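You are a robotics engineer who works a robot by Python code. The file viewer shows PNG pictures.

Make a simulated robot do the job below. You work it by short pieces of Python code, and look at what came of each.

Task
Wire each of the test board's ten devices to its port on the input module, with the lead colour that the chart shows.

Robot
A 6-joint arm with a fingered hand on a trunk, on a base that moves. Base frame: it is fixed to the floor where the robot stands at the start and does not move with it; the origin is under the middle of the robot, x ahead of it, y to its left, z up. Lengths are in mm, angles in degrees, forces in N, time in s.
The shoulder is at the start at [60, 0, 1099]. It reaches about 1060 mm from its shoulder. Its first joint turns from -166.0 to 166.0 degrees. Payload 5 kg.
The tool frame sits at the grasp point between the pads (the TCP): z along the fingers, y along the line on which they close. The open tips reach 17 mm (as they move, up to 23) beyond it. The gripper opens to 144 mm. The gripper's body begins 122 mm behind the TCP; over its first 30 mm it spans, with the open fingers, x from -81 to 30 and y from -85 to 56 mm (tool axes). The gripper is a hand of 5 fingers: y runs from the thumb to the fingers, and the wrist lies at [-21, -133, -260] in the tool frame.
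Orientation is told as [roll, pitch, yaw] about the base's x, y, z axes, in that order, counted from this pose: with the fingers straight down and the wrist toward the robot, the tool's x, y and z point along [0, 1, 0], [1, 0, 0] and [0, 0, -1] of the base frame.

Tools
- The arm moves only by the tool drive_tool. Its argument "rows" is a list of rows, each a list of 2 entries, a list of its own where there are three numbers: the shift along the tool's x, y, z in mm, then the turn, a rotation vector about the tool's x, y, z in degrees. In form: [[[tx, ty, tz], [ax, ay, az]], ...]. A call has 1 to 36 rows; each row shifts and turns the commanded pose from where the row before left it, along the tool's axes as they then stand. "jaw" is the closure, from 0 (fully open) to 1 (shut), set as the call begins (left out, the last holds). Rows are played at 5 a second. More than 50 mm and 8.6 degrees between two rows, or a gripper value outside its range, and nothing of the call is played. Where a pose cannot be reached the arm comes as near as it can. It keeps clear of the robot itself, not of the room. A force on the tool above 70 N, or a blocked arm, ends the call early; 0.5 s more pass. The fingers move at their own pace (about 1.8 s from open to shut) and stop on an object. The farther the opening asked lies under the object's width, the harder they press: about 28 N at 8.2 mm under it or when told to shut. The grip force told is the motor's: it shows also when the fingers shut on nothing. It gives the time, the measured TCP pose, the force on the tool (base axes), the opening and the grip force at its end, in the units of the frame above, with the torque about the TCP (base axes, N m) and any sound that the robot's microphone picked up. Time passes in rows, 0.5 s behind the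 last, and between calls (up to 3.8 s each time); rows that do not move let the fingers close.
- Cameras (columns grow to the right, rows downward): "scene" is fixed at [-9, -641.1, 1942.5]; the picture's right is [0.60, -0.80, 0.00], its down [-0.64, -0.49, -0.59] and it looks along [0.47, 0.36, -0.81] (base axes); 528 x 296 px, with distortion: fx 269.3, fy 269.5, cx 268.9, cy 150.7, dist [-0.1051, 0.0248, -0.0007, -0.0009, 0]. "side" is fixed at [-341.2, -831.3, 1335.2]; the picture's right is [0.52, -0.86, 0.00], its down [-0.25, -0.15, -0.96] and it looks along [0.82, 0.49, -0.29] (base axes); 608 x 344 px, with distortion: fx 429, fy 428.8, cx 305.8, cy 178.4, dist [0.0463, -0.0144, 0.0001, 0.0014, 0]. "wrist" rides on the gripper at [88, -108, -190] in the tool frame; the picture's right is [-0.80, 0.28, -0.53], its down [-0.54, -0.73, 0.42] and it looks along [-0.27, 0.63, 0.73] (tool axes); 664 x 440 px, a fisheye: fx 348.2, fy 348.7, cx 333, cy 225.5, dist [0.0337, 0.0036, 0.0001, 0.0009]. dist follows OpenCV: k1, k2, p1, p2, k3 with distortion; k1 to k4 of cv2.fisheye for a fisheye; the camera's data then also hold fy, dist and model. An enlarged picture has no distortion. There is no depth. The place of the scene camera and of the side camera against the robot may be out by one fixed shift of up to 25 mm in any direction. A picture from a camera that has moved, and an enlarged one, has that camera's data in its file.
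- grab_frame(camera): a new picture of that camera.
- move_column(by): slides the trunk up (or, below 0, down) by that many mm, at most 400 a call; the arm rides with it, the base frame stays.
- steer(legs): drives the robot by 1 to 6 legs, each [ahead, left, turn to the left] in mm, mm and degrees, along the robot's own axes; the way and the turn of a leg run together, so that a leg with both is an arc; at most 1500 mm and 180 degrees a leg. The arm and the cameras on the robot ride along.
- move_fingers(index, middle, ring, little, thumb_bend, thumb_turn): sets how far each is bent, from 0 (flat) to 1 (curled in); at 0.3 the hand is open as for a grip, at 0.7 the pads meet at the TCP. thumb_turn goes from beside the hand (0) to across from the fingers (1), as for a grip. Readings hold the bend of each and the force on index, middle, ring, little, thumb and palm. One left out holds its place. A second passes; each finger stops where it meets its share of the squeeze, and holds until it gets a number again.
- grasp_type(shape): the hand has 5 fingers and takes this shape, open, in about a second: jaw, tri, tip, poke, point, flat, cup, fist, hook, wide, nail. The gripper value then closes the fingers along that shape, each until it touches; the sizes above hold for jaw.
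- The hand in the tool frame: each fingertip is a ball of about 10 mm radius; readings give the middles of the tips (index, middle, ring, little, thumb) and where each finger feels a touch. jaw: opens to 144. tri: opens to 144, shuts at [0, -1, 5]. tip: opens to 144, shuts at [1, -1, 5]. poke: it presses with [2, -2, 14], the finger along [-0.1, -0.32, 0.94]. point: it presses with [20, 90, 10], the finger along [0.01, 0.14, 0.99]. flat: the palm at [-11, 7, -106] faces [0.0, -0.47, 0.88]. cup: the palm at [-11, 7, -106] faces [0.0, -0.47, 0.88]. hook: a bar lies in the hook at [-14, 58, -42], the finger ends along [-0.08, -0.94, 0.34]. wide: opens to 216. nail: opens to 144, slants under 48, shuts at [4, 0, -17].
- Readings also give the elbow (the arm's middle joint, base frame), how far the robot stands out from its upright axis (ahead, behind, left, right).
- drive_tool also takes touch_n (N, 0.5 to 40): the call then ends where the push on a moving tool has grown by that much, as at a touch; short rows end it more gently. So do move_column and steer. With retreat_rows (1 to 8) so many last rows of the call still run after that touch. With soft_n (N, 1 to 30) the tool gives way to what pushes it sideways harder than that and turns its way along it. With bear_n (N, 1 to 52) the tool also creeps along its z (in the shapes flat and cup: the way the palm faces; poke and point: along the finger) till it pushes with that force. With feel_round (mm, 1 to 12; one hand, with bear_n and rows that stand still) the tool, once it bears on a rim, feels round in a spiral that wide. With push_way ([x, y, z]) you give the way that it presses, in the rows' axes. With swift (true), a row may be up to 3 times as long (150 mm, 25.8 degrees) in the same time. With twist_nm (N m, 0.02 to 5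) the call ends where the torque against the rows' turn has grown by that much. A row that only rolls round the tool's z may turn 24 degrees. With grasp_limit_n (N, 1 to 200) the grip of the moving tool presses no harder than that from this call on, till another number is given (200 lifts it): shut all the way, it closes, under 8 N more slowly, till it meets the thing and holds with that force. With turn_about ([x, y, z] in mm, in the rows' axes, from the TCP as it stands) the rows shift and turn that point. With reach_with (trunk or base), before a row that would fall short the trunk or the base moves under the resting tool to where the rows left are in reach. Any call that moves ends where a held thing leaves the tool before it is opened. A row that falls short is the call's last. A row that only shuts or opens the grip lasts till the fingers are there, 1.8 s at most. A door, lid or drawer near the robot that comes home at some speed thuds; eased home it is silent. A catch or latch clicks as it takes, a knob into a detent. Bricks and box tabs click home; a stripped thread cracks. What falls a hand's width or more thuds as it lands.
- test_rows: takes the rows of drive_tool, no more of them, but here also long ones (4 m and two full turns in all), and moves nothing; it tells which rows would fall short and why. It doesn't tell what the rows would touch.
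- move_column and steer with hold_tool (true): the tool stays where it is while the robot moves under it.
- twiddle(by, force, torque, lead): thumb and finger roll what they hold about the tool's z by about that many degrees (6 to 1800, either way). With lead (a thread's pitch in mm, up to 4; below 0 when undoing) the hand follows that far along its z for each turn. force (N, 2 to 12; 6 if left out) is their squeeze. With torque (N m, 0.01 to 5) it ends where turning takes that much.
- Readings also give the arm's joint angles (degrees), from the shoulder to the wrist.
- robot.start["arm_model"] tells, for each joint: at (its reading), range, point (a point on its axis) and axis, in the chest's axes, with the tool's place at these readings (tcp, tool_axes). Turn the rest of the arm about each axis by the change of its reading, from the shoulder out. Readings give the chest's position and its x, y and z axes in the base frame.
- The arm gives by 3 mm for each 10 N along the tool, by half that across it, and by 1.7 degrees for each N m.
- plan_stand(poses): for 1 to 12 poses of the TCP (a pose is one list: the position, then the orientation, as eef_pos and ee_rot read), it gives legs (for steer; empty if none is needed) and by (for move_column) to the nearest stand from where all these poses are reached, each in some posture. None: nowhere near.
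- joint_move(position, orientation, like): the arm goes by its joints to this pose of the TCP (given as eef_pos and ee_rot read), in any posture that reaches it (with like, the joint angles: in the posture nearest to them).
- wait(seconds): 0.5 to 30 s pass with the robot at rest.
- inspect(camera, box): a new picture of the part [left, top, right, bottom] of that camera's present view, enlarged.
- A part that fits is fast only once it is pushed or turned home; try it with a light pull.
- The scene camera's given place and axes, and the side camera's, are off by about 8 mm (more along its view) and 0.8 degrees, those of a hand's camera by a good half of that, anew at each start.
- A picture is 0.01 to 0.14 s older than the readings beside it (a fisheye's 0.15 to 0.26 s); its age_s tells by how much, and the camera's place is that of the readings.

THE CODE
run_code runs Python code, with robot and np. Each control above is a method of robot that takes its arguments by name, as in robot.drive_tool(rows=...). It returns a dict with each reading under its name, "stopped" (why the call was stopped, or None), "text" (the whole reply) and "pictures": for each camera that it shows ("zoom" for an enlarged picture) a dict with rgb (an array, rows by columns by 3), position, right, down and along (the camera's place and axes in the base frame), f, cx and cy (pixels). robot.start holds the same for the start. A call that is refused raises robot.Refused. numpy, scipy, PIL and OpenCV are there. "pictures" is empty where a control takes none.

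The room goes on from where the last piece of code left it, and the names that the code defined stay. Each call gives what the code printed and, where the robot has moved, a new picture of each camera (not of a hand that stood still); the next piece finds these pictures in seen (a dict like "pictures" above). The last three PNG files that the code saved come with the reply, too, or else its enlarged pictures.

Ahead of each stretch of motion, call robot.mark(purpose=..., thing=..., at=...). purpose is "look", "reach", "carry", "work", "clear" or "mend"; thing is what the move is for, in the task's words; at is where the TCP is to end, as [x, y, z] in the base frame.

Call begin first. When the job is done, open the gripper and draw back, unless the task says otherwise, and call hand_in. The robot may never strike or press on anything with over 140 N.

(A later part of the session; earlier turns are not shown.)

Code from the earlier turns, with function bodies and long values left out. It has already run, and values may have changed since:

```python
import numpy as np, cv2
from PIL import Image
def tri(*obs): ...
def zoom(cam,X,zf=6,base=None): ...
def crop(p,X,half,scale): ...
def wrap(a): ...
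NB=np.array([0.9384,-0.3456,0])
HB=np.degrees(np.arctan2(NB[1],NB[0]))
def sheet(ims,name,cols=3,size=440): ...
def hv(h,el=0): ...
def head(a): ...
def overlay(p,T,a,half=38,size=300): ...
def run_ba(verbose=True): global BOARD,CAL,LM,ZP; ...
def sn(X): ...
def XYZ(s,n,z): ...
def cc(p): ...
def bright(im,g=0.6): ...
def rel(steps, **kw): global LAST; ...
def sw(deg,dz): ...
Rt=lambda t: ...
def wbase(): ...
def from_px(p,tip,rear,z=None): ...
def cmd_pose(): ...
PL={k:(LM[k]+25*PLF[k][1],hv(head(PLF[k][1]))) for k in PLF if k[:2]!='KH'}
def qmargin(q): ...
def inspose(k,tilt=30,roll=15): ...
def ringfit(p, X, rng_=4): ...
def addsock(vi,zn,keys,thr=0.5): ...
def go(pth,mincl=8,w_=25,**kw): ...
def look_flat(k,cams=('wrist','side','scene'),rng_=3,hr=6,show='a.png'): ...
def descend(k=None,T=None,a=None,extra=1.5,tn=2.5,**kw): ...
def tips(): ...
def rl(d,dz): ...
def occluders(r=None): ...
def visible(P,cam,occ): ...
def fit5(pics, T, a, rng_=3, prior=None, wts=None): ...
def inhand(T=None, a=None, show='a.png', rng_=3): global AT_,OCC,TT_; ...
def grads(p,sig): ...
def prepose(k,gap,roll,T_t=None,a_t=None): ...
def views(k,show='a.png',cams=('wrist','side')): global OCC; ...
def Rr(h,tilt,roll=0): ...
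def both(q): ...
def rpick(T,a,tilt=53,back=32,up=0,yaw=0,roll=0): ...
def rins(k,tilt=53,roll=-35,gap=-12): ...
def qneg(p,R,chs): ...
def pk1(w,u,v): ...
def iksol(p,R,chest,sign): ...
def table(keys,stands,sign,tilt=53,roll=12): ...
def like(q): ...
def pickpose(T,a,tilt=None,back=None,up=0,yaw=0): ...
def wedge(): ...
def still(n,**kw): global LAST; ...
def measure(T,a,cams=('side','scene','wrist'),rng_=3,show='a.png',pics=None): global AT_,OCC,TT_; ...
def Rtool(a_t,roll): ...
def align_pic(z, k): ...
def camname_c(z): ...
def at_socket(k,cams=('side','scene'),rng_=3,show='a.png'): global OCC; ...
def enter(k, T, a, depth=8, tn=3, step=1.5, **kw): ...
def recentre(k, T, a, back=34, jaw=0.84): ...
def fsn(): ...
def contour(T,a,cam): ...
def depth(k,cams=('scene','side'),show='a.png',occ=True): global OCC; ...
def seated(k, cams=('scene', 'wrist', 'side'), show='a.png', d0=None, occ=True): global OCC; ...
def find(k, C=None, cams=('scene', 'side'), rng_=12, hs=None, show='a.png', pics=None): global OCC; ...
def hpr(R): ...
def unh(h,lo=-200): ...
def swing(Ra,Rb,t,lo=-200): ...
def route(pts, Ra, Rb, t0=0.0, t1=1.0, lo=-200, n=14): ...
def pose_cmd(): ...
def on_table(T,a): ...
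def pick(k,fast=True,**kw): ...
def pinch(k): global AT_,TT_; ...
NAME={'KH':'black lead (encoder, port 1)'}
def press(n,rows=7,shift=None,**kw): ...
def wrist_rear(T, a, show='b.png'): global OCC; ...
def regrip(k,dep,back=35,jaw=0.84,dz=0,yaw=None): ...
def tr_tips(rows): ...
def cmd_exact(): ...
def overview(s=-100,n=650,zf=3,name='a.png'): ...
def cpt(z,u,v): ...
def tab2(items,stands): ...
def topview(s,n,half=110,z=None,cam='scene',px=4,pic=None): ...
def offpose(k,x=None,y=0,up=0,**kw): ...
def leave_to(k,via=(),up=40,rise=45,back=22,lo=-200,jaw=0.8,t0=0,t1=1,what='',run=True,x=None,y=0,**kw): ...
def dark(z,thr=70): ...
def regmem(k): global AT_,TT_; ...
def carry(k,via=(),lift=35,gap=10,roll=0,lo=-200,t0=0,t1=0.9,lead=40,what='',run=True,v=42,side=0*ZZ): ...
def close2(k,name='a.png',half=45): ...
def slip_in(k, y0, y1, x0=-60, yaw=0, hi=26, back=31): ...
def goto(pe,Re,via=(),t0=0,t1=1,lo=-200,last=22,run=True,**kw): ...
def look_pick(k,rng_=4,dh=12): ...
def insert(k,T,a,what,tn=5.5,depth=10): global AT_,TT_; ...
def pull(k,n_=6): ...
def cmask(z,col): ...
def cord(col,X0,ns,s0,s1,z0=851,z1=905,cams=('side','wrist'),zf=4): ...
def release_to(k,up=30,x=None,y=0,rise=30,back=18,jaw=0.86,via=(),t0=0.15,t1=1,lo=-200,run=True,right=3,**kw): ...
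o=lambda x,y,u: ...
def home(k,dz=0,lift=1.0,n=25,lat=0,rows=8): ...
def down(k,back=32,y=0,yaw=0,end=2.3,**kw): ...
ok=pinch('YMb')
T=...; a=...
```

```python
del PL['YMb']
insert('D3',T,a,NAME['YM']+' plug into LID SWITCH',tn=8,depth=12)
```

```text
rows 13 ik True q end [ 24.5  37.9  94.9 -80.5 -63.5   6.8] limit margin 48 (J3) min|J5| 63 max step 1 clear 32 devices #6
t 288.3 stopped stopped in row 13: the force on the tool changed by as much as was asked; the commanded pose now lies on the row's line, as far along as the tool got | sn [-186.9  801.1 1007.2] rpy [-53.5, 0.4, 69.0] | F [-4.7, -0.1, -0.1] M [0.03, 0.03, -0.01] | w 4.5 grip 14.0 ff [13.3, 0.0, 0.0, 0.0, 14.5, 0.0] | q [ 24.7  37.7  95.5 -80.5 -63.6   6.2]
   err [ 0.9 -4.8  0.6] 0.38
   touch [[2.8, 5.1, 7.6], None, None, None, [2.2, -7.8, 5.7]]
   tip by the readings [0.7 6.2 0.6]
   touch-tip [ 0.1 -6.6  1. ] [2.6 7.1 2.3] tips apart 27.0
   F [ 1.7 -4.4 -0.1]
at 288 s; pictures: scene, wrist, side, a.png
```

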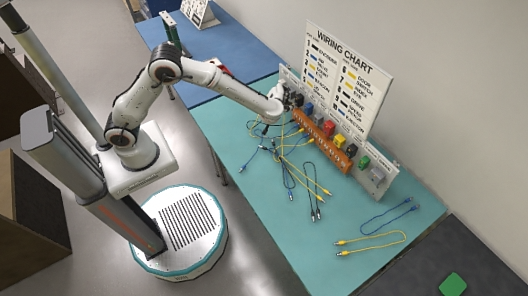

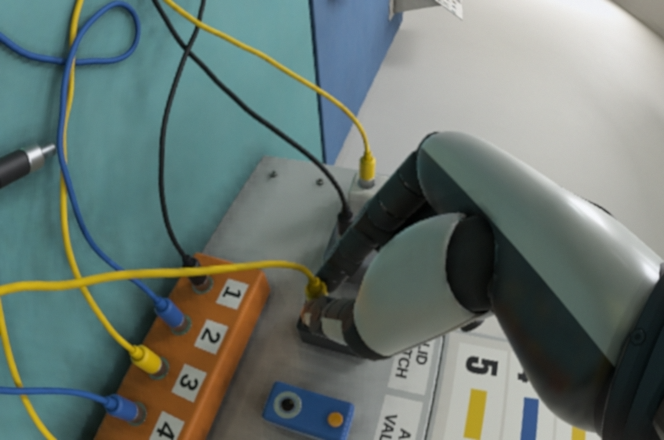

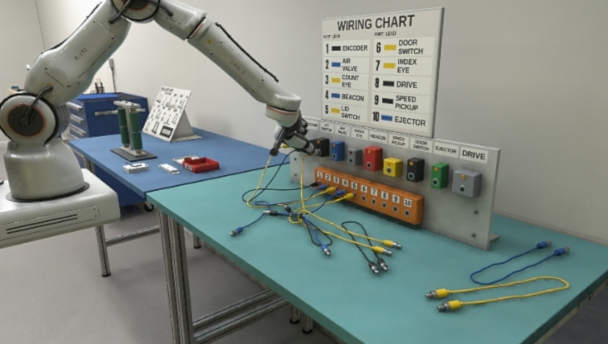

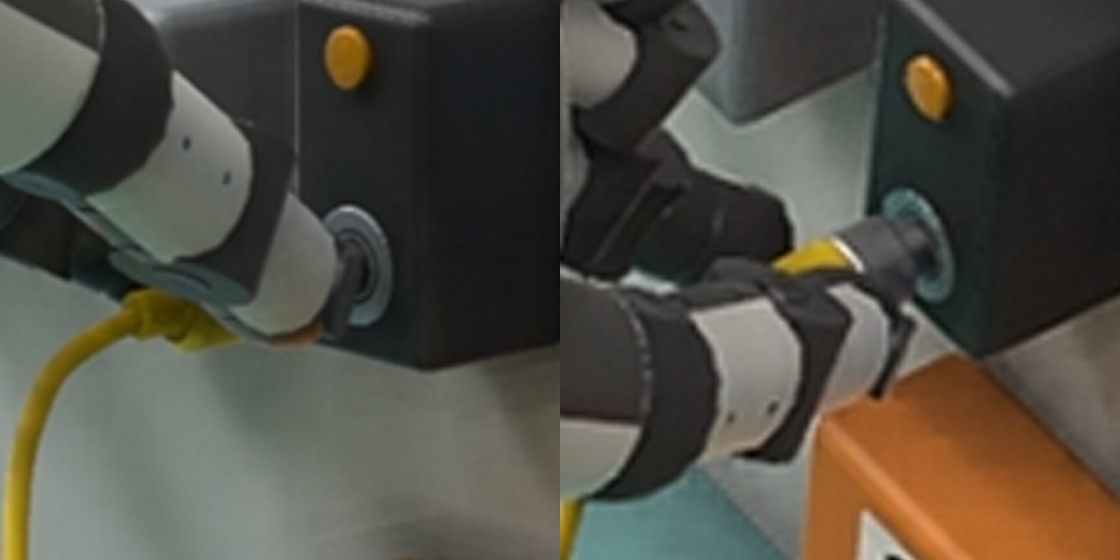

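```python
T=regrip('D3',6.3,back=34,jaw=0.87,dz=-2.0);d=wrist_rear(T,NB);close2('D3')
```

```text
shift [ 2.  -3.  -5.8] yaw 1.2313787783481303
rows 4 ik True q end [ 25.1  38.5  94.8 -81.  -65.    6.3] limit margin 51 (J3) min|J5| 64 max step 0 clear 35 devices #6
t 289.6 stopped None | sn [-185.8  799.3 1001.2] rpy [-53.6, 0.4, 69.9] | F [0.2, -0.5, -0.2] M [0.0, 0.01, 0.03] | w 18.6 grip 0.2 ff [0.0, 0.0, 0.0, 0.0, 0.0, 0.0] | q [ 25.2  38.4  95.2 -80.6 -64.8   5.8]
   err [ 0.1 -1.  -0.2] 0.35
   tips [ 0.8 20.5  5.2] [  0.1 -21.1   4.2] height [147.5 148.9]
   wrist: plug axis against pinch: right -0.4 up -1.1 (score 0.73)
at 290 s; pictures: scene, wrist, side, b.png, a.png
```

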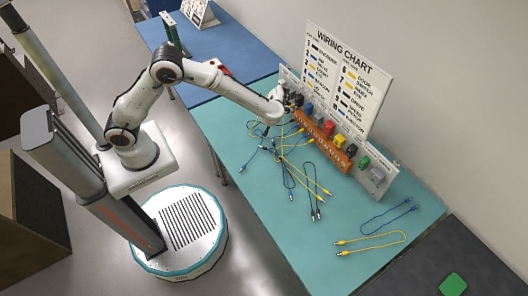

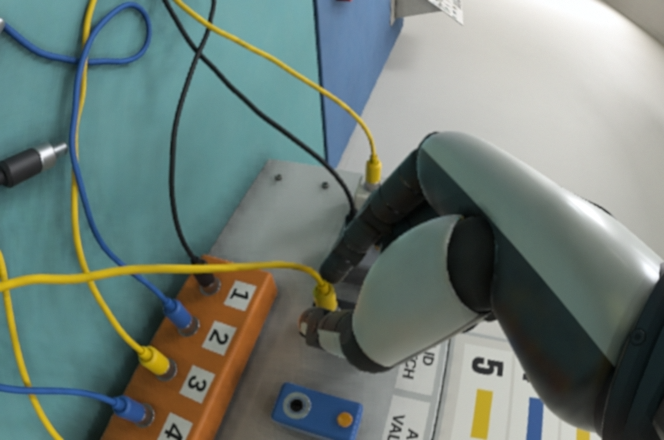

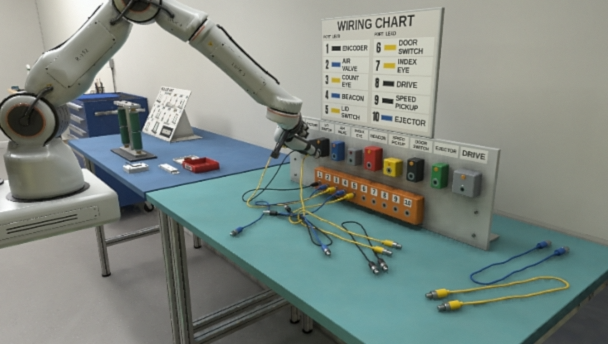

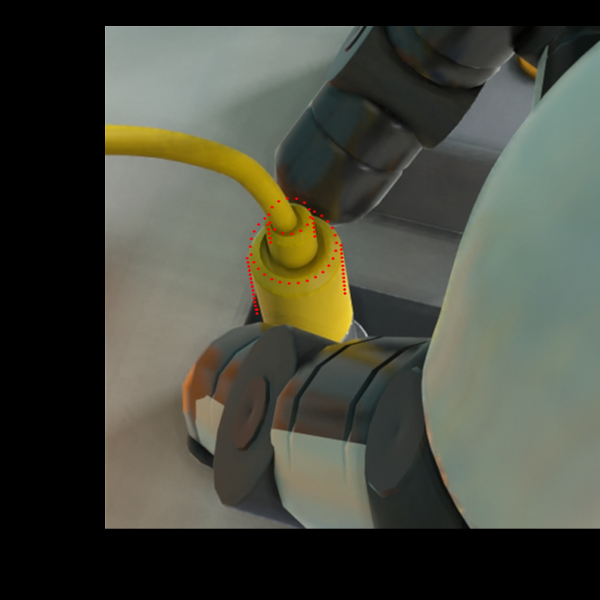

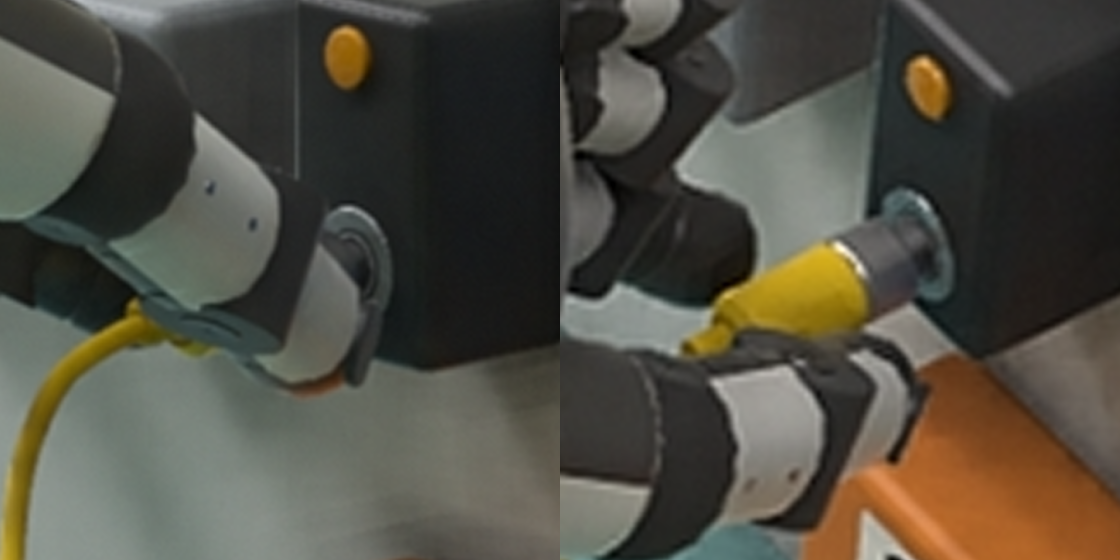

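```python
home('D3',lift=1.4,lat=0.3)
```

```text
t 291.1 stopped None | sn [-185.5  798.9 1001.1] rpy [-53.6, 0.4, 69.8] | F [-1.5, -0.5, -0.1] M [-0.06, 0.02, 0.07] | w 8.5 grip 12.6 ff [14.4, 0.0, 0.1, 0.0, 14.1, 0.1] | q [ 25.2  38.4  95.2 -80.7 -64.7   5.9]
   touch [[0.6, 7.4, 5.0], None, None, None, [-0.9, -7.6, 3.0]]
   touch-tip [-2.3 -6.  -0.3] [-1.   8.5 -0.8] tips apart 29.7
   F [ 1.  -1.2 -0.1]
t 292.8 stopped None | sn [-186.8  808.3 1003.1] rpy [-53.2, 0.0, 70.4] | F [-21.5, 8.4, 1.9] M [0.04, 0.08, -0.02] | w 9.9 grip 28.2 ff [31.9, 0.0, 0.1, 0.0, 31.4, 0.1] | q [ 24.9  40.   92.3 -81.6 -65.4   8.4]
    heard snap
   touch [[2.7, 6.5, 5.0], None, None, None, [3.1, -8.5, 2.9]]
   touch-tip [-1.9 -5.8 -0.8] [-0.7  8.  -1.5] tips apart 28.8
   F [ -0.6 -23.1   1.9] advance [-1.2  9.3  2. ] heard snap
t 294.1 stopped None | sn [-185.4  805.4 1002.9] rpy [-53.6, 0.2, 70.3] | F [7.6, -1.7, -0.8] M [0.03, 0.0, 0.0] | w 9.2 grip 27.8 ff [26.8, 0.0, 0.0, 0.0, 27.3, 0.1] | q [ 25.2  39.2  93.7 -80.9 -65.5   6.9]
   touch [[1.4, 6.2, 5.1], None, None, None, [1.3, -9.3, 3.7]]
   pull [-1.   7.7 -0.8] moved [ 1.4 -2.9 -0.2] HOLDS
at 294 s; pictures: scene, wrist, side, a.png
```

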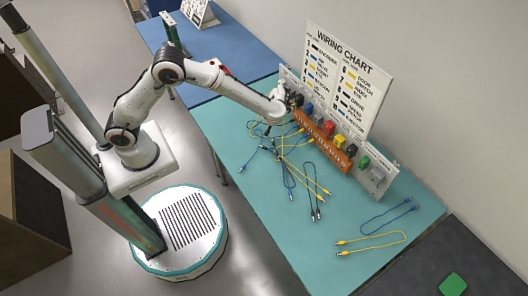

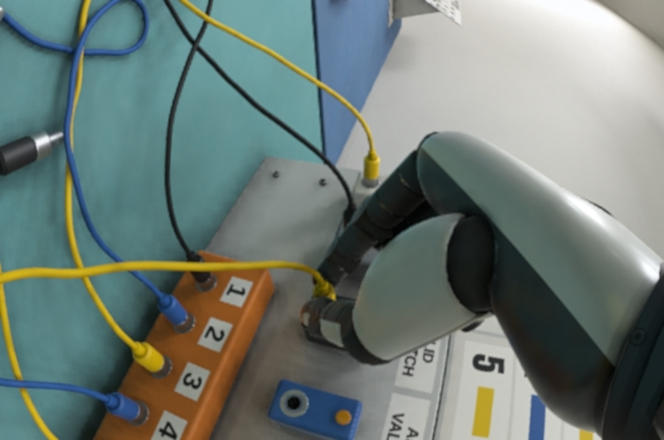

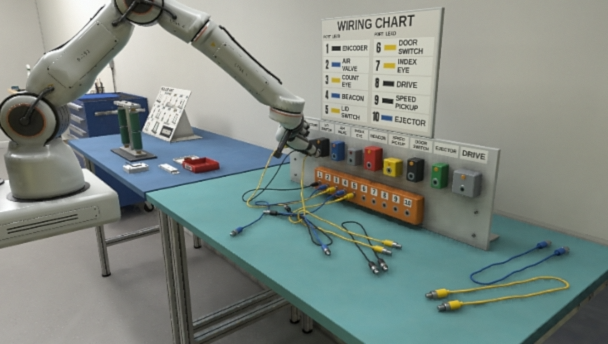

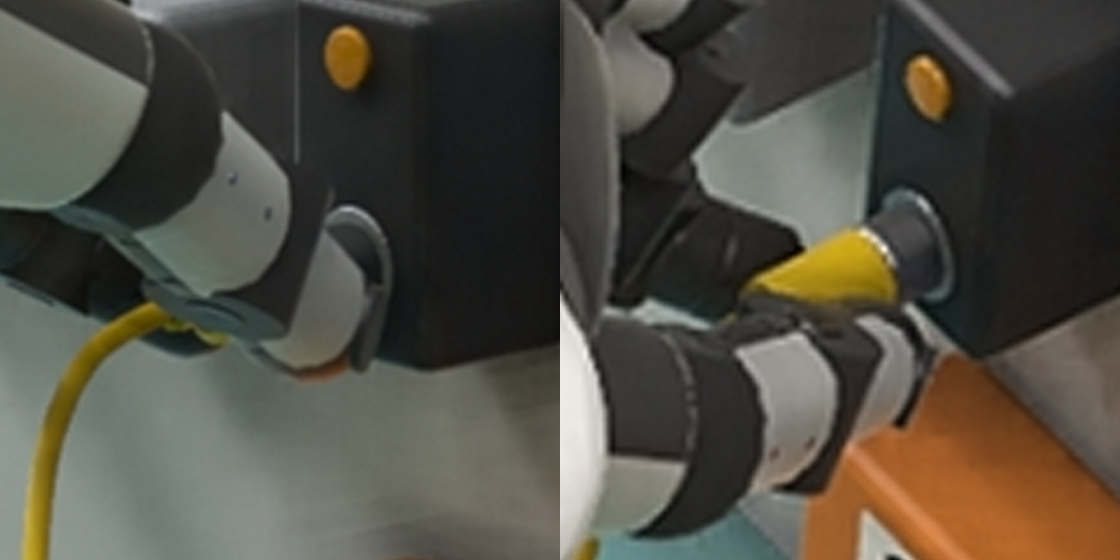

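```python
X0=XYZ(-90,650,875)
z=zoom('side',X0,6);z2=zoom('scene',X0,6)
up=lambda im,f:cv2.resize(im,None,fx=f,fy=f,interpolation=cv2.INTER_CUBIC)
Image.fromarray(np.vstack([up(z['rgb'],2.2)[:,:1320],cv2.resize(z2['rgb'],(1320,740),interpolation=cv2.INTER_CUBIC)])).save('a.png')
w=wbase();zw=zoom('wrist',XYZ(-130,680,870),1.6,w);Image.fromarray(zw['rgb']).save('b.png')
```

```text
at 295 s; pictures: a.png, b.png
```

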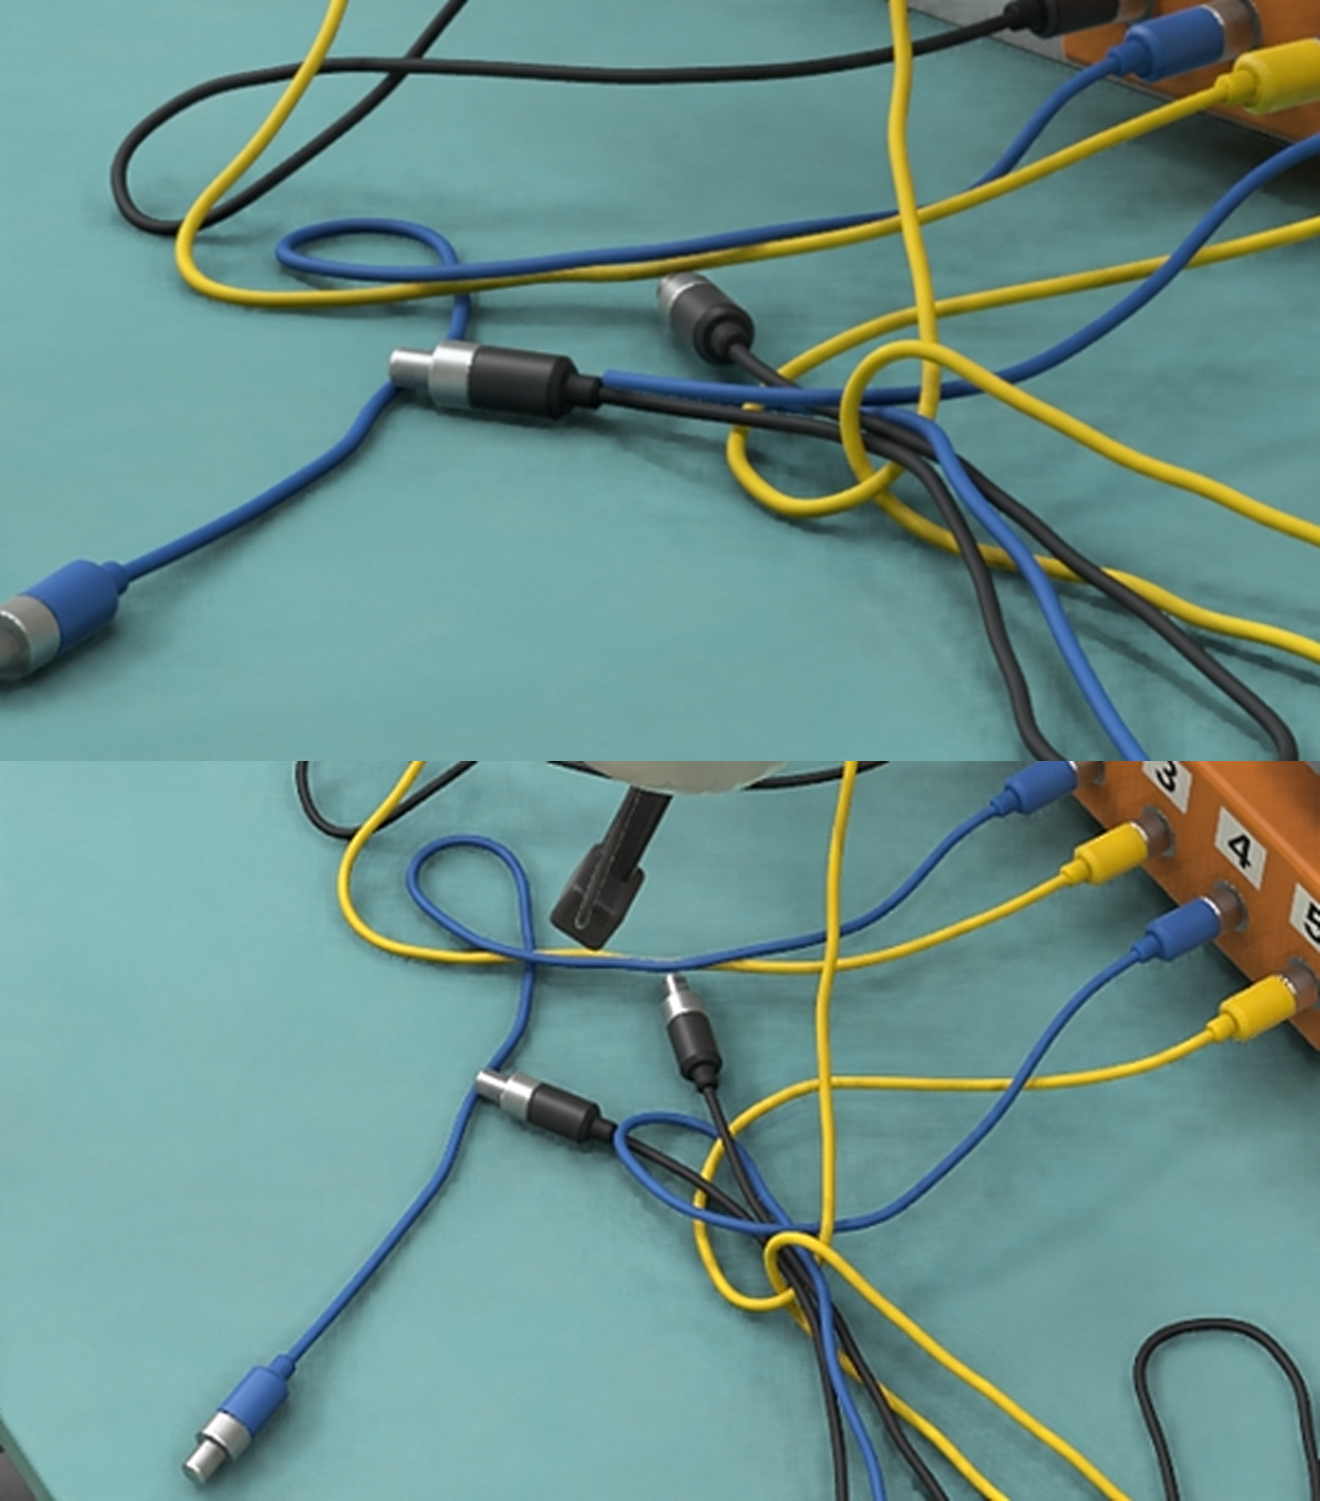

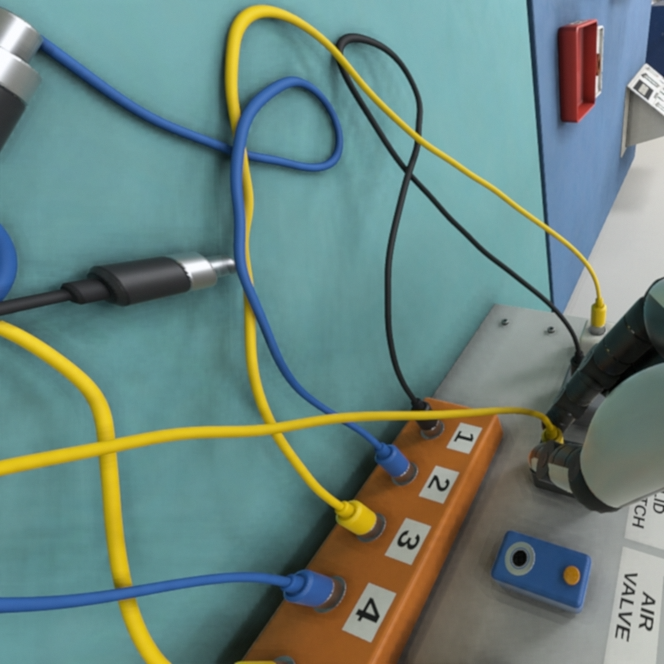

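```python
zA=cc(z);zB=cc(z2)
def px2(u,v,u2,v2):
    return tri((zA,u/2.2,v/2.2),(zB,u2/2.5,(v2-761)/2.5))
ta,e=px2(392,368,478,1078);ra,e2=px2(600,393,612,1132);print('KAa',sn(ta),sn(ra),e,e2,np.linalg.norm(ta-ra))
tb,e=px2(662,283,672,977);rb,e2=px2(735,345,708,1090);print('KAb',sn(tb),sn(rb),e,e2,np.linalg.norm(tb-rb))
for nm,q in dict(coil=(606,377,620,1140),yxtop=(915,346,795,1238),ymU=(805,511,755,1305),bundle=(870,425,790,1260)).items(): X,e=px2(*q);print(nm,sn(X),e)
OCC=occluders();ims=[]
for k,t,r in (('KAa',ta,ra),('KAb',tb,rb)):
    a=(t-r)/np.linalg.norm(t-r);T,a,s,n=fit5([zA,zB],t,a,3);PL[k]=(T,a);print(k,sn(T),'heading %.1f pitch %.1f'%(wrap(head(a)-HB),np.degrees(np.arcsin(a[2]))),s,'pinch',sn(T-32*a));ims+=[overlay(zz,T,a,45,380) for zz in (zA,zB)]
sheet(ims,'a.png',4,380)
Xc=XYZ(-60,625,880)
Image.fromarray(np.hstack([np.ascontiguousarray(crop(zz,Xc,55*zz['f']/((Xc-zz['position'])@zz['along']),760/(110*zz['f']/((Xc-zz['position'])@zz['along'])))['rgb'])[:750,:750] for zz in (zA,zB)])).save('b.png')
```

```text
KAa [-162.5  594.3  856.6] [-117.6  620.   857.3] [0.2, 0.2] [0.2, 0.2] 51.771077948482834
KAb [-162.5  672.   858.5] [-112.1  654.5  861.8] [1.2, 1.2] [0.3, 0.3] 53.49993167901981
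coil [-109.4  617.   864.3] [0.6, 0.6]
yxtop [-26.6 634.7 891.3] [3.1, 3.1]
ymU [-36.5 619.6 854.3] [2.9, 2.9]
bundle [-34.5 633.8 871.1] [1.1, 1.1]
KAa [-162.   594.8  857.2] heading 117.8 pitch -1.4 [0.39, 0.49] pinch [-133.7  609.8  858. ]
KAb [-162.   673.6  856.5] heading 69.4 pitch -5.8 [0.43, 0.51] pinch [-132.2  662.3  859.7]
at 295 s; pictures: a.png, b.png
```

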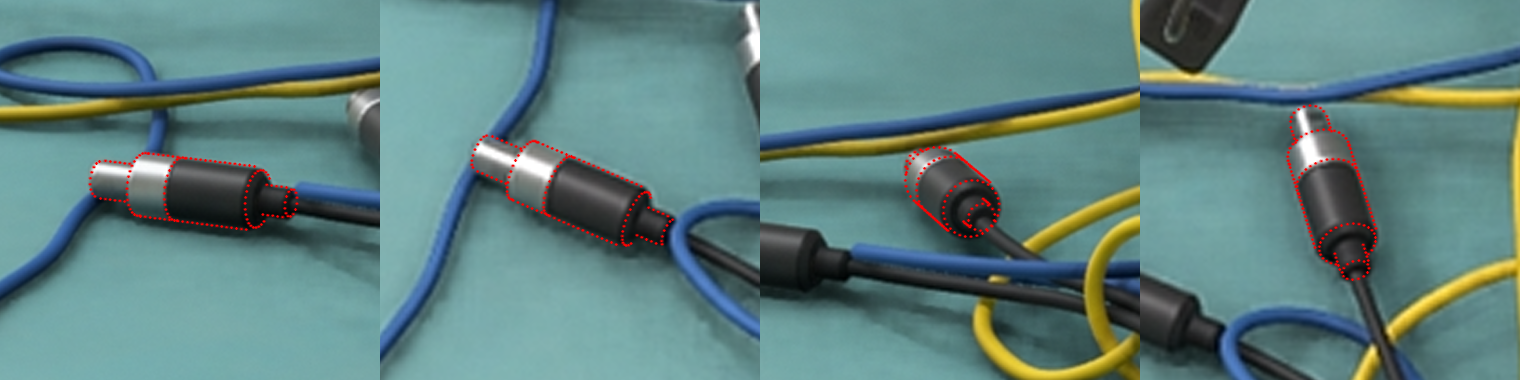

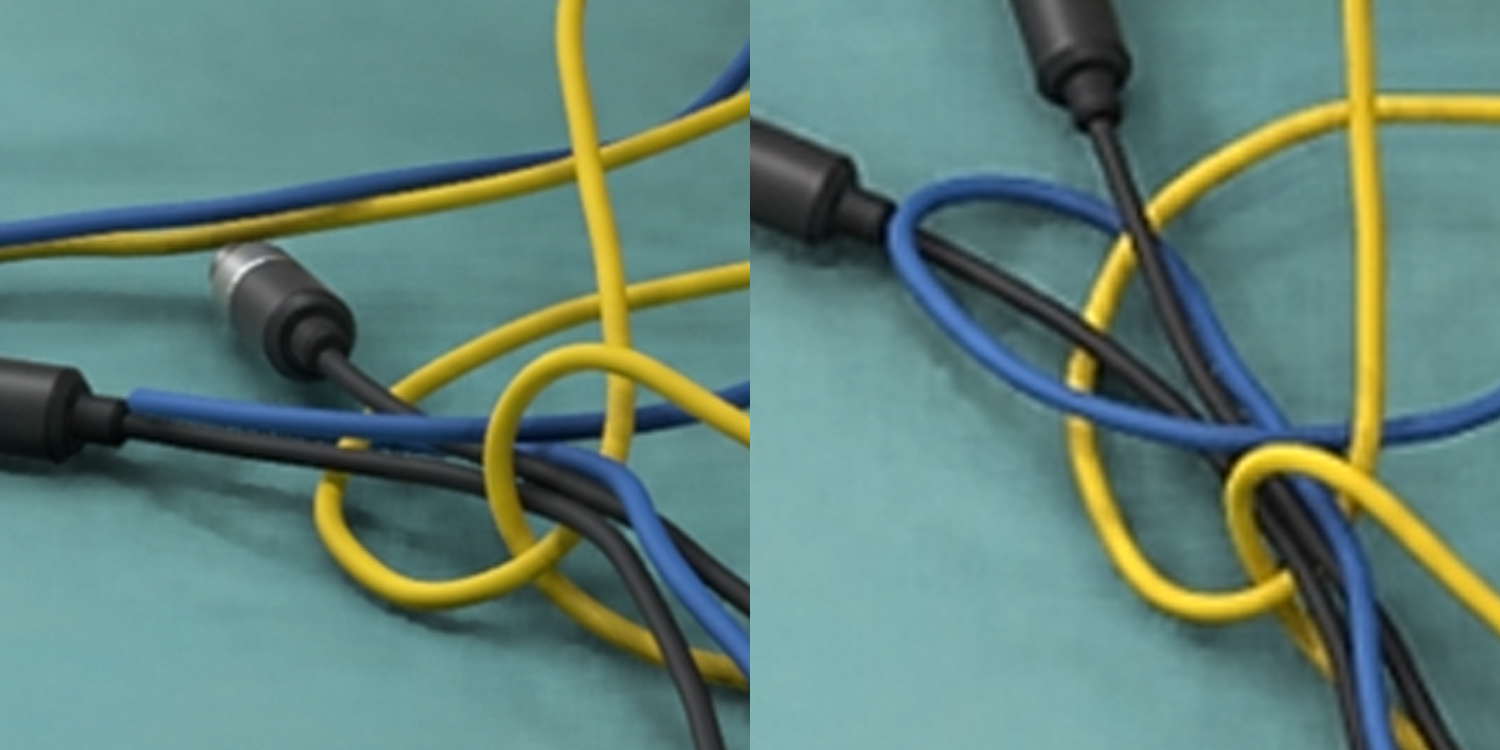

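```python
find('BLb',rng_=8,hs=np.arange(-172,-140,4),show='b.png')
pth=release_to('BLb',up=26,jaw=0.85,rise=42,back=22,via=[XYZ(-175,700,1055),XYZ(-115,520,985)],t0=0.08,t1=0.93,run=False)
for (p,R) in pth[::2]: print(sn(p).round(),np.round(hpr(R)),'cam',sn(p+R@[88,-108,-190]).round())
```

```text
BLb tip [-77.5 434.9 857.4] heading -156.4 score 0.51
rows 29 ik True q end [  0.1  46.1 105.1 149.8 -92.4 -65.3] limit margin 6 (J3) min|J5| 33 max step 23 clear 37 devices #6
[-185.  801. 1003.] [ 0. 54. -0.] cam [ -77.  596. 1046.]
[-184.  799. 1009.] [ 0. 54. -0.] cam [ -76.  594. 1051.]
[-183.  789. 1029.] [ 0. 54. -0.] cam [ -75.  584. 1071.]
[-180.  757. 1048.] [-2. 54. -0.] cam [ -79.  548. 1090.]
[-177.  718. 1053.] [-15.  54.  -0.] cam [-126.  492. 1094.]
[-171.  688. 1050.] [-30.  54.   0.] cam [-181.  456. 1091.]
[-162.  660. 1039.] [-45.  54.   0.] cam [-232.  438. 1079.]
[-152.  631. 1028.] [-61.  54.   0.] cam [-278.  436. 1067.]
[-143.  603. 1017.] [-76.  54.   1.] cam [-316.  448. 1055.]
[-133.  573. 1006.] [-92.  54.   1.] cam [-342.  471. 1043.]
[-123.  545.  995.] [-107.   55.    1.] cam [-352.  502. 1031.]
[-114.  519.  980.] [-122.   55.    1.] cam [-346.  538. 1016.]
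[-107.  502.  955.] [-138.   55.    1.] cam [-326.  581.  990.]
[-99. 483. 925.] [-152.   55.    1.] cam [-291.  615.  960.]
[-92. 468. 891.] [-156.   55.    1.] cam [-274.  613.  926.]
at 295 s; pictures: b.png
```

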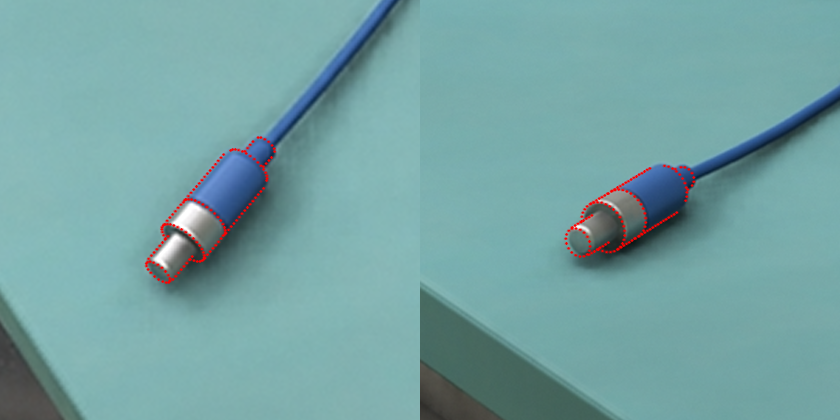

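```python
def curve3(PA,PB,zA_,zB_,fa=1,fb=1):
    # match a polyline seen in one picture with the one in the other by the epipolar line
    PB=np.array(PB,float)/fb;t=np.linspace(0,len(PB)-1,300);Q=np.stack([np.interp(t,np.arange(len(PB)),PB[:,j]) for j in (0,1)],1)
    for u,v in np.array(PA,float)/fa:
        r=[tri((zA_,u,v),(zB_,*q)) for q in Q];X,e=min(r,key=lambda x:x[1][0]);print(sn(X).round(),e[0],end=' | ')
    print()
curve3([(240,298),(190,275),(185,240),(215,195),(265,135),(310,65),(338,5)],[(420,195),(370,180),(345,140),(355,95),(390,45),(418,3)],zA,zB,2.2,2.5)
curve3([(280,250),(320,228),(390,222),(440,240)],[(440,150),(412,120),(425,90),(470,80),(515,105),(527,160)],zA,zB,2.2,2.5)
curve3([(928,400),(927,330),(915,250),(902,170),(898,80),(897,5)],[(825,500),(826,400),(824,280),(828,200),(837,90),(850,3)],zA,zB,2.2,2.5)
for t in (55,50):
    p,R=pickpose(*PL['BLb'],tilt=t,up=1);print(t,sn(p+R@[88,-108,-190]),sn(p+R@[88,-111,-200]))
```

```text
[-235.  598.  852.] 0.0 | [-256.  598.  852.] 0.0 | [-249.  593.  864.] 0.4 | [-221.  585.  885.] 0.0 | [-189.  580.  909.] 0.0 | [-164.  577.  933.] 0.1 | [-148.  572.  952.] 2.7 | 
[-252.  622.  854.] 0.5 | [-228.  618.  867.] 0.0 | [-249.  651.  855.] 0.0 | [-230.  653.  856.] 0.0 | 
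[-40. 652. 871.] 0.0 | [-34. 648. 890.] 0.0 | [-59. 665. 897.] 0.0 | [-89. 685. 903.] 0.0 | [-135.  721.  905.] 0.0 | [-128.  716.  927.] 0.2 | 
55 [-274.1  613.4  897.4] [-280.3  619.6  903.1]
50 [-272.8  609.2  915.6] [-278.8  615.   922. ]
at 295 s; pictures: none, as the robot has not moved
```

```python
zW=cc(zw)
curve3([(240,298),(190,275),(185,240),(215,195),(265,135),(310,65),(338,5)],[(236,130),(231,50),(245,14),(280,14),(330,48),(375,98),(420,138),(470,172),(520,205),(570,250),(596,290)],zA,zW,2.2,1)
curve3([(370,180),(345,140),(355,95),(390,45),(418,3)],[(236,130),(231,50),(245,14),(280,14),(330,48),(375,98),(420,138),(470,172),(520,205),(570,250),(596,290)],zB,zW,2.5,1)
curve3([(826,400),(824,280),(828,200),(837,90),(850,3)],[(0,468),(100,448),(200,432),(280,428),(350,417),(450,413),(520,413)],zB,zW,2.5,1)
curve3([(927,330),(915,250),(902,170),(898,80),(897,5)],[(0,468),(100,448),(200,432),(280,428),(350,417),(450,413),(520,413)],zA,zW,2.2,1)
```

```text
[-233.  597.  853.] 0.1 | [-251.  595.  854.] 0.1 | [-270.  605.  856.] 0.0 | [-253.  604.  872.] 0.0 | [-216.  596.  899.] 0.0 | [-193.  595.  922.] 0.0 | [-189.  601.  936.] 0.0 | 
[-233.  594.  858.] 0.0 | [-255.  596.  857.] 0.1 | [-265.  607.  865.] 0.0 | [-269.  625.  876.] 0.2 | [-271.  638.  888.] 0.1 | 
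[-64. 675. 868.] 5.8 | [-82. 680. 902.] 0.1 | [-99. 693. 918.] 0.1 | [-124.  713.  937.] 0.0 | [-141.  729.  953.] 0.1 | 
[-65. 676. 875.] 2.2 | [-69. 673. 892.] 0.0 | [-85. 682. 905.] 0.0 | [-100.  693.  920.] 0.0 | [-116.  706.  932.] 0.0 |
at 295 s; pictures: none, as the robot has not moved
```

```python
release_to('BLb',up=26,jaw=0.84,rise=42,back=22,via=[XYZ(-175,700,1055),XYZ(-115,520,985)],t0=0.08,t1=0.95,yaw=5)
find('BLb',rng_=3,hs=np.arange(-164,-146,4),show=None)
down('BLb',yaw=5);look_pick('BLb')
```

```text
rows 28 ik True q end [ -1.2  44.5 108.8 144.9 -89.1 -65.7] limit margin 5 (J3) min|J5| 34 max step 22 clear 37 devices #6
t 300.7 stopped None | sn [-94.3 468.2 890.6] rpy [-55.3, -1.5, -81.3] | F [-0.2, -0.6, -0.1] M [-0.01, -0.02, -0.02] | w 24.7 grip 0.1 ff [0.0, 0.0, 0.1, 0.0, 0.0, 0.0] | q [ -1.3  44.8 108.1 145.5 -89.7 -66. ]
   err [-2.3  0.1  2.2] 0.35
  BLb tip [-77.4 434.8 857.4] heading -156.4 score 0.49
rows 6 ik True q end [ -1.1  48.1 107.2 143.8 -87.8 -64.3] limit margin 19 (J4) min|J5| 88 max step 1 clear 27 table #25
t 302.3 stopped None | sn [-92.4 467.4 864.1] rpy [-54.8, -1.5, -81.3] | F [-0.5, 0.1, 0.5] M [0.0, 0.05, -0.02] | w 24.2 grip 0.0 ff [0.3, 0.0, 0.0, 0.0, 1.2, 0.0] | q [ -0.9  48.  107.2 143.8 -87.7 -64.4]
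   err [-0.5 -0.6 -0.6] 0.23
   touch [None, None, None, None, [4.4, -27.3, 16.7]]
   tips [ 0.5 21.6  6.2] [ -1.3 -23.1   3.7] height [10.8 12.6]
  BLb tip [-77.6 434.8 857.4] heading -156.3 score 0.49
   pinch centre: 31.5 behind the tip, 0.5 right of the axis, yaw 4.8
at 302 s; pictures: scene, wrist, side, a.png
```

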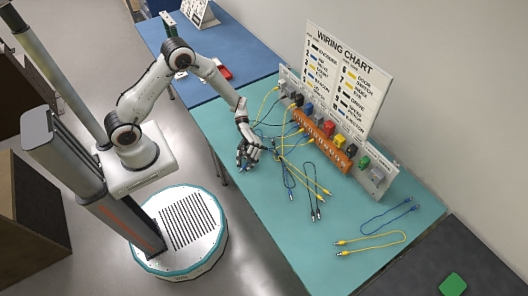

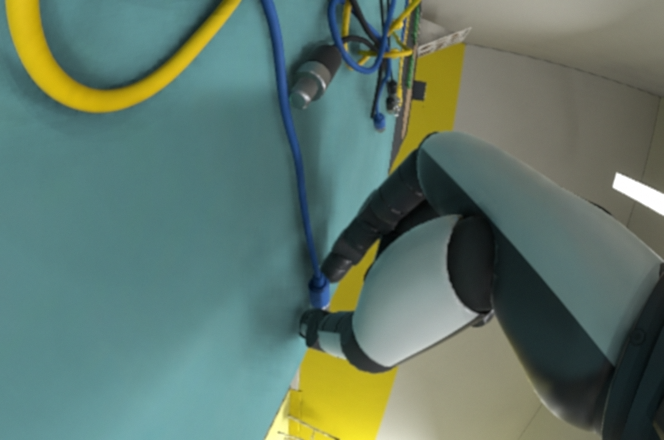

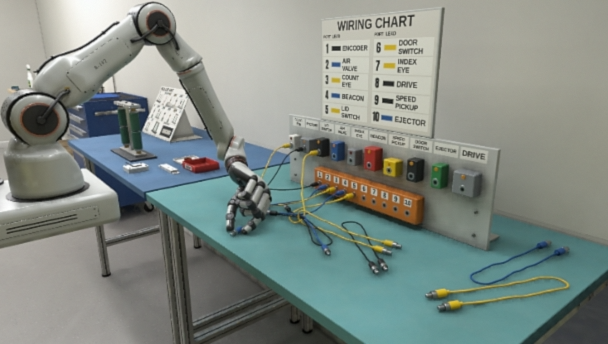

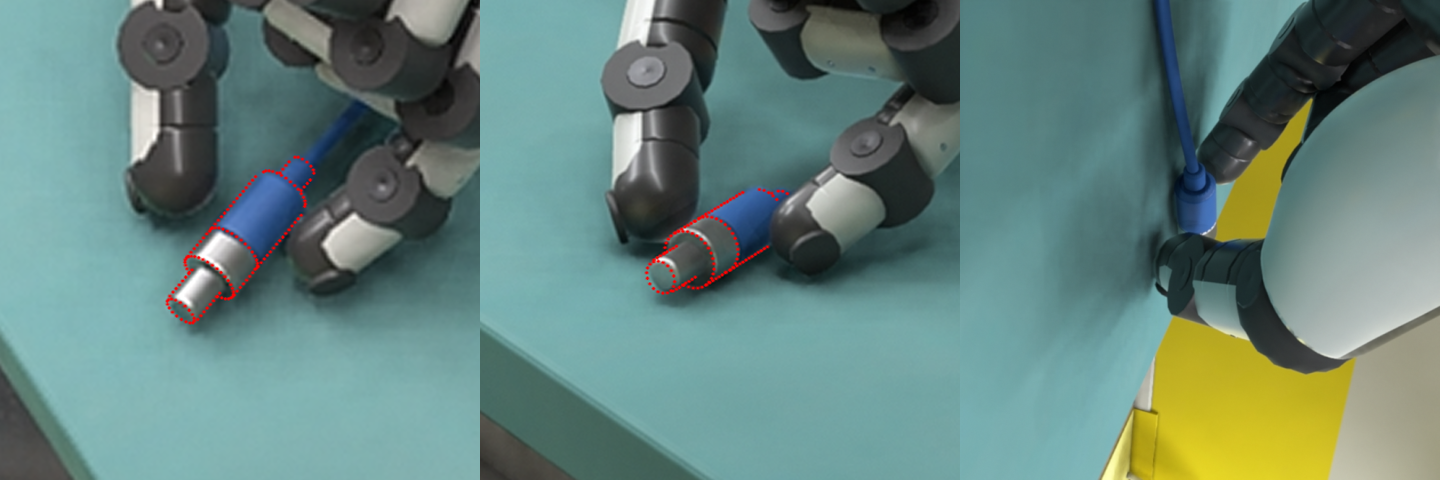

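```python
ok=pinch('BLb');print(ok)
look_pick('BLb');regmem('BLb')
if ok:
    carry('D4',via=[XYZ(-95,530,975),XYZ(-100,660,1020)],roll=0,lift=50,t1=0.9,gap=12,what=NAME['BL']+' plug to AIR VALVE')
    T,a=at_socket('D4',rng_=4)
    im,tp=topview(-60,620,240,px=2);Image.fromarray(im).save('b.png')
```

```text
t 304.4 stopped None | sn [-91.  468.8 864.1] rpy [-54.8, -1.8, -81.2] | F [0.8, -1.2, 5.8] M [-0.11, 0.03, 0.02] | w 8.4 grip 4.6 ff [9.1, 0.1, 0.0, 0.1, 3.8, 0.0] | q [ -1.   48.1 107.1 143.7 -87.9 -64.1]
   touch [[4.2, 12.6, 13.1], None, None, None, [1.2, -8.2, 6.1]]
   tips [ 1.8 14.5  7. ] [ -1.3 -17.2   3.7] height [ 9.2 12.6]
   touch-tip [ 2.4 -1.9  6.1] [2.5 9.  2.4] tips apart 32.0
True
  BLb tip [-78.1 434.4 857.4] heading -155.4 score 0.45
   pinch centre: 32.4 behind the tip, -2.5 right of the axis, yaw 3.9
   in hand [-15.6  -5.3  33.5] [-0.6 -0.1  0.8]
rows 28 ik True q end [ 33.1  43.1  87.  -84.3 -77.1  10.7] limit margin 3 (J3) min|J5| 43 max step 19 clear 24 table #25
t 310.5 stopped None | sn [-111.6  782.6 1007.8] rpy [-54.7, -0.4, 74.0] | F [0.3, -0.5, -0.4] M [0.01, 0.0, 0.0] | w 7.8 grip 5.9 ff [6.0, 0.1, 0.0, 0.1, 6.0, 0.1] | q [ 33.3  43.2  86.8 -84.1 -77.5  11.2]
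   err [ 2.3 -0.3  1.2] 0.43
   touch [[2.4, 7.1, 6.8], None, None, None, [1.1, -7.7, 6.1]]
   touch-tip [ 0. -6.  1.] [0.9 8.3 1.6] tips apart 29.2
   sockets side [('D4', [0.2, -0.1], 0.76), ('D5', [0.2, 0.1], 0.5), ('D6', [0.2, 0.0], 0.96)]
   sockets scene [('D4', [0.1, -0.1], 0.69), ('D5', [-0.1, 0.0], 0.51), ('D6', [-0.5, -0.1], 0.82)]
   in hand: tip [-14.1  -1.7  33.9] tilt 54.0 yaw -2.0 pinch 32.3 behind tip, axis off pinch [3.6 0.9 2.6] [0.5, 0.81] [60, 62]
   tip minus socket (s,n,z) [ -1.2 -13.1  -0.3] axis: right -1.8 up 0.6 deg
at 311 s; pictures: scene, wrist, side, a.png, b.png
```

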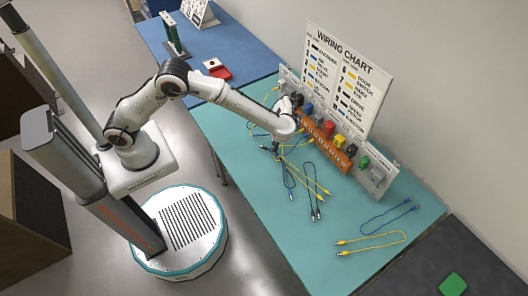

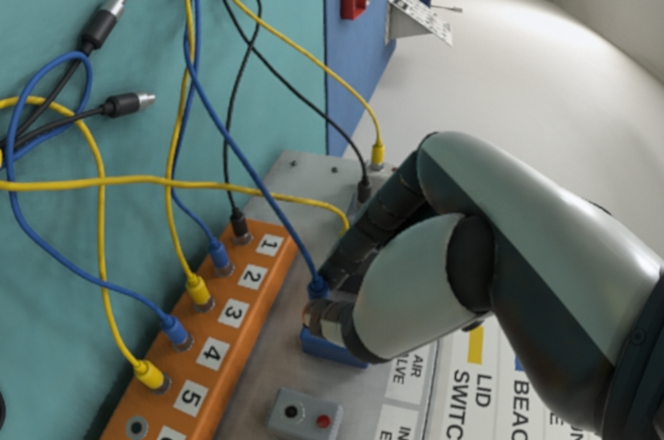

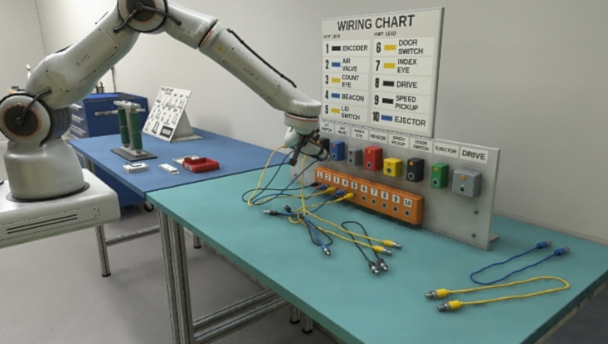

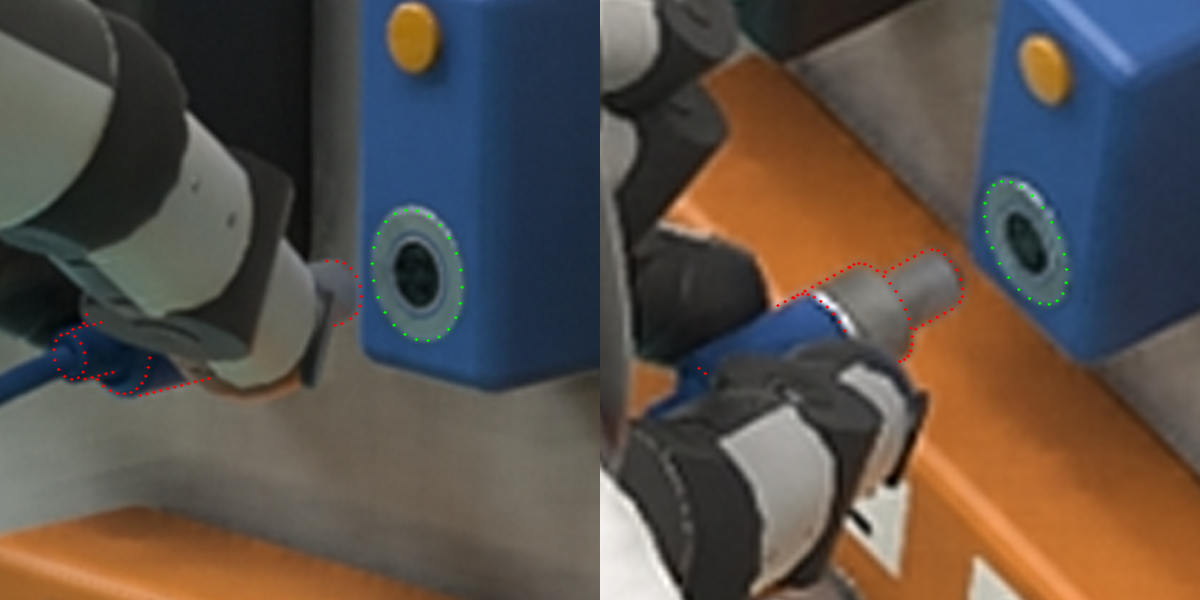

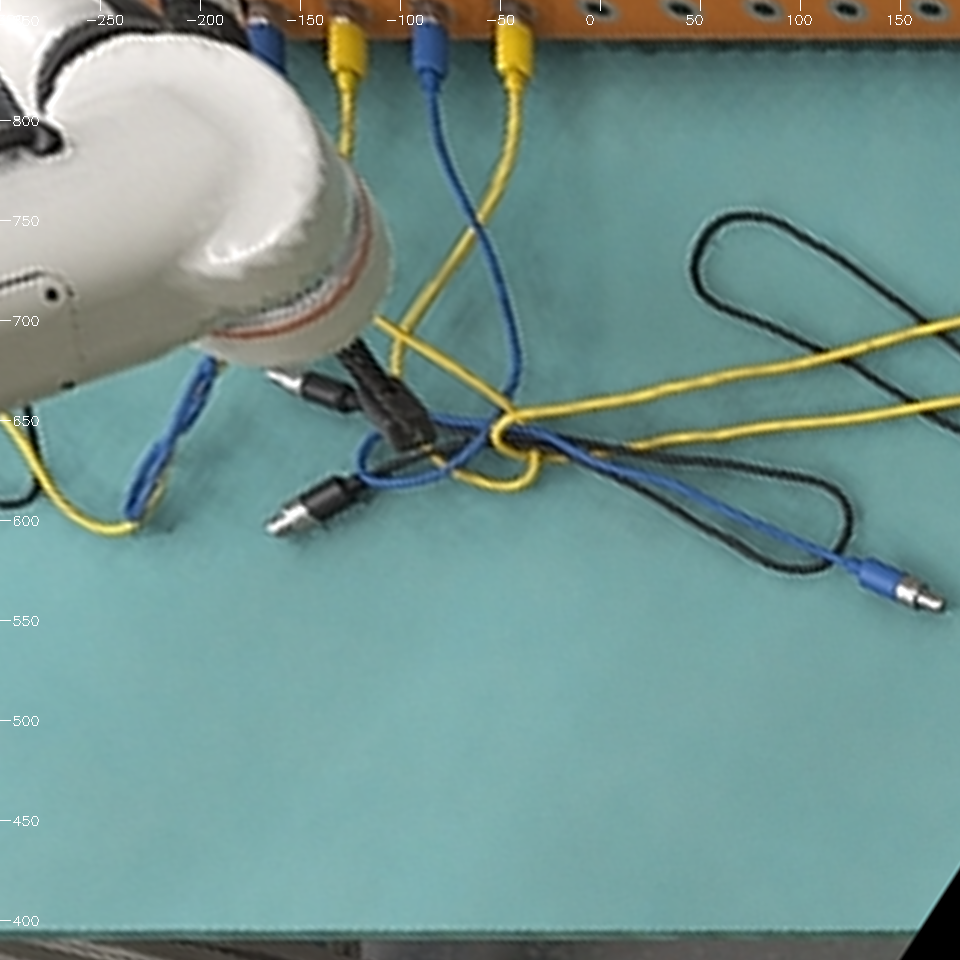

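```python
del PL['BLb']
insert('D4',T,a,NAME['BL']+' plug into AIR VALVE',tn=7,depth=11)
```

```text
rows 13 ik True q end [ 31.7  45.   82.9 -84.7 -75.   13.9] limit margin 60 (J3) min|J5| 75 max step 1 clear 35 devices #6
t 314.5 stopped stopped in row 13: the force on the tool changed by as much as was asked; the commanded pose now lies on the row's line, as far along as the tool got | sn [-110.7  802.  1006.6] rpy [-53.7, -0.5, 72.1] | F [-3.0, 1.4, 0.4] M [0.0, 0.02, 0.0] | w 8.4 grip 14.5 ff [12.7, 0.1, 0.0, 0.1, 13.1, 0.0] | q [ 31.8  44.6  83.6 -84.8 -74.9  13.8]
   err [ 0.8 -4.8 -1.9] 0.38
   touch [[2.7, 7.3, 6.5], None, None, None, [2.3, -6.8, 5.2]]
   tip by the readings [ 0.8  6.2 -2.1]
   touch-tip [ 0.3 -5.8  0.7] [1.7 8.  1.7] tips apart 28.1
   F [-0.3 -3.3  0.4]
at 314 s; pictures: scene, wrist, side, a.png
```

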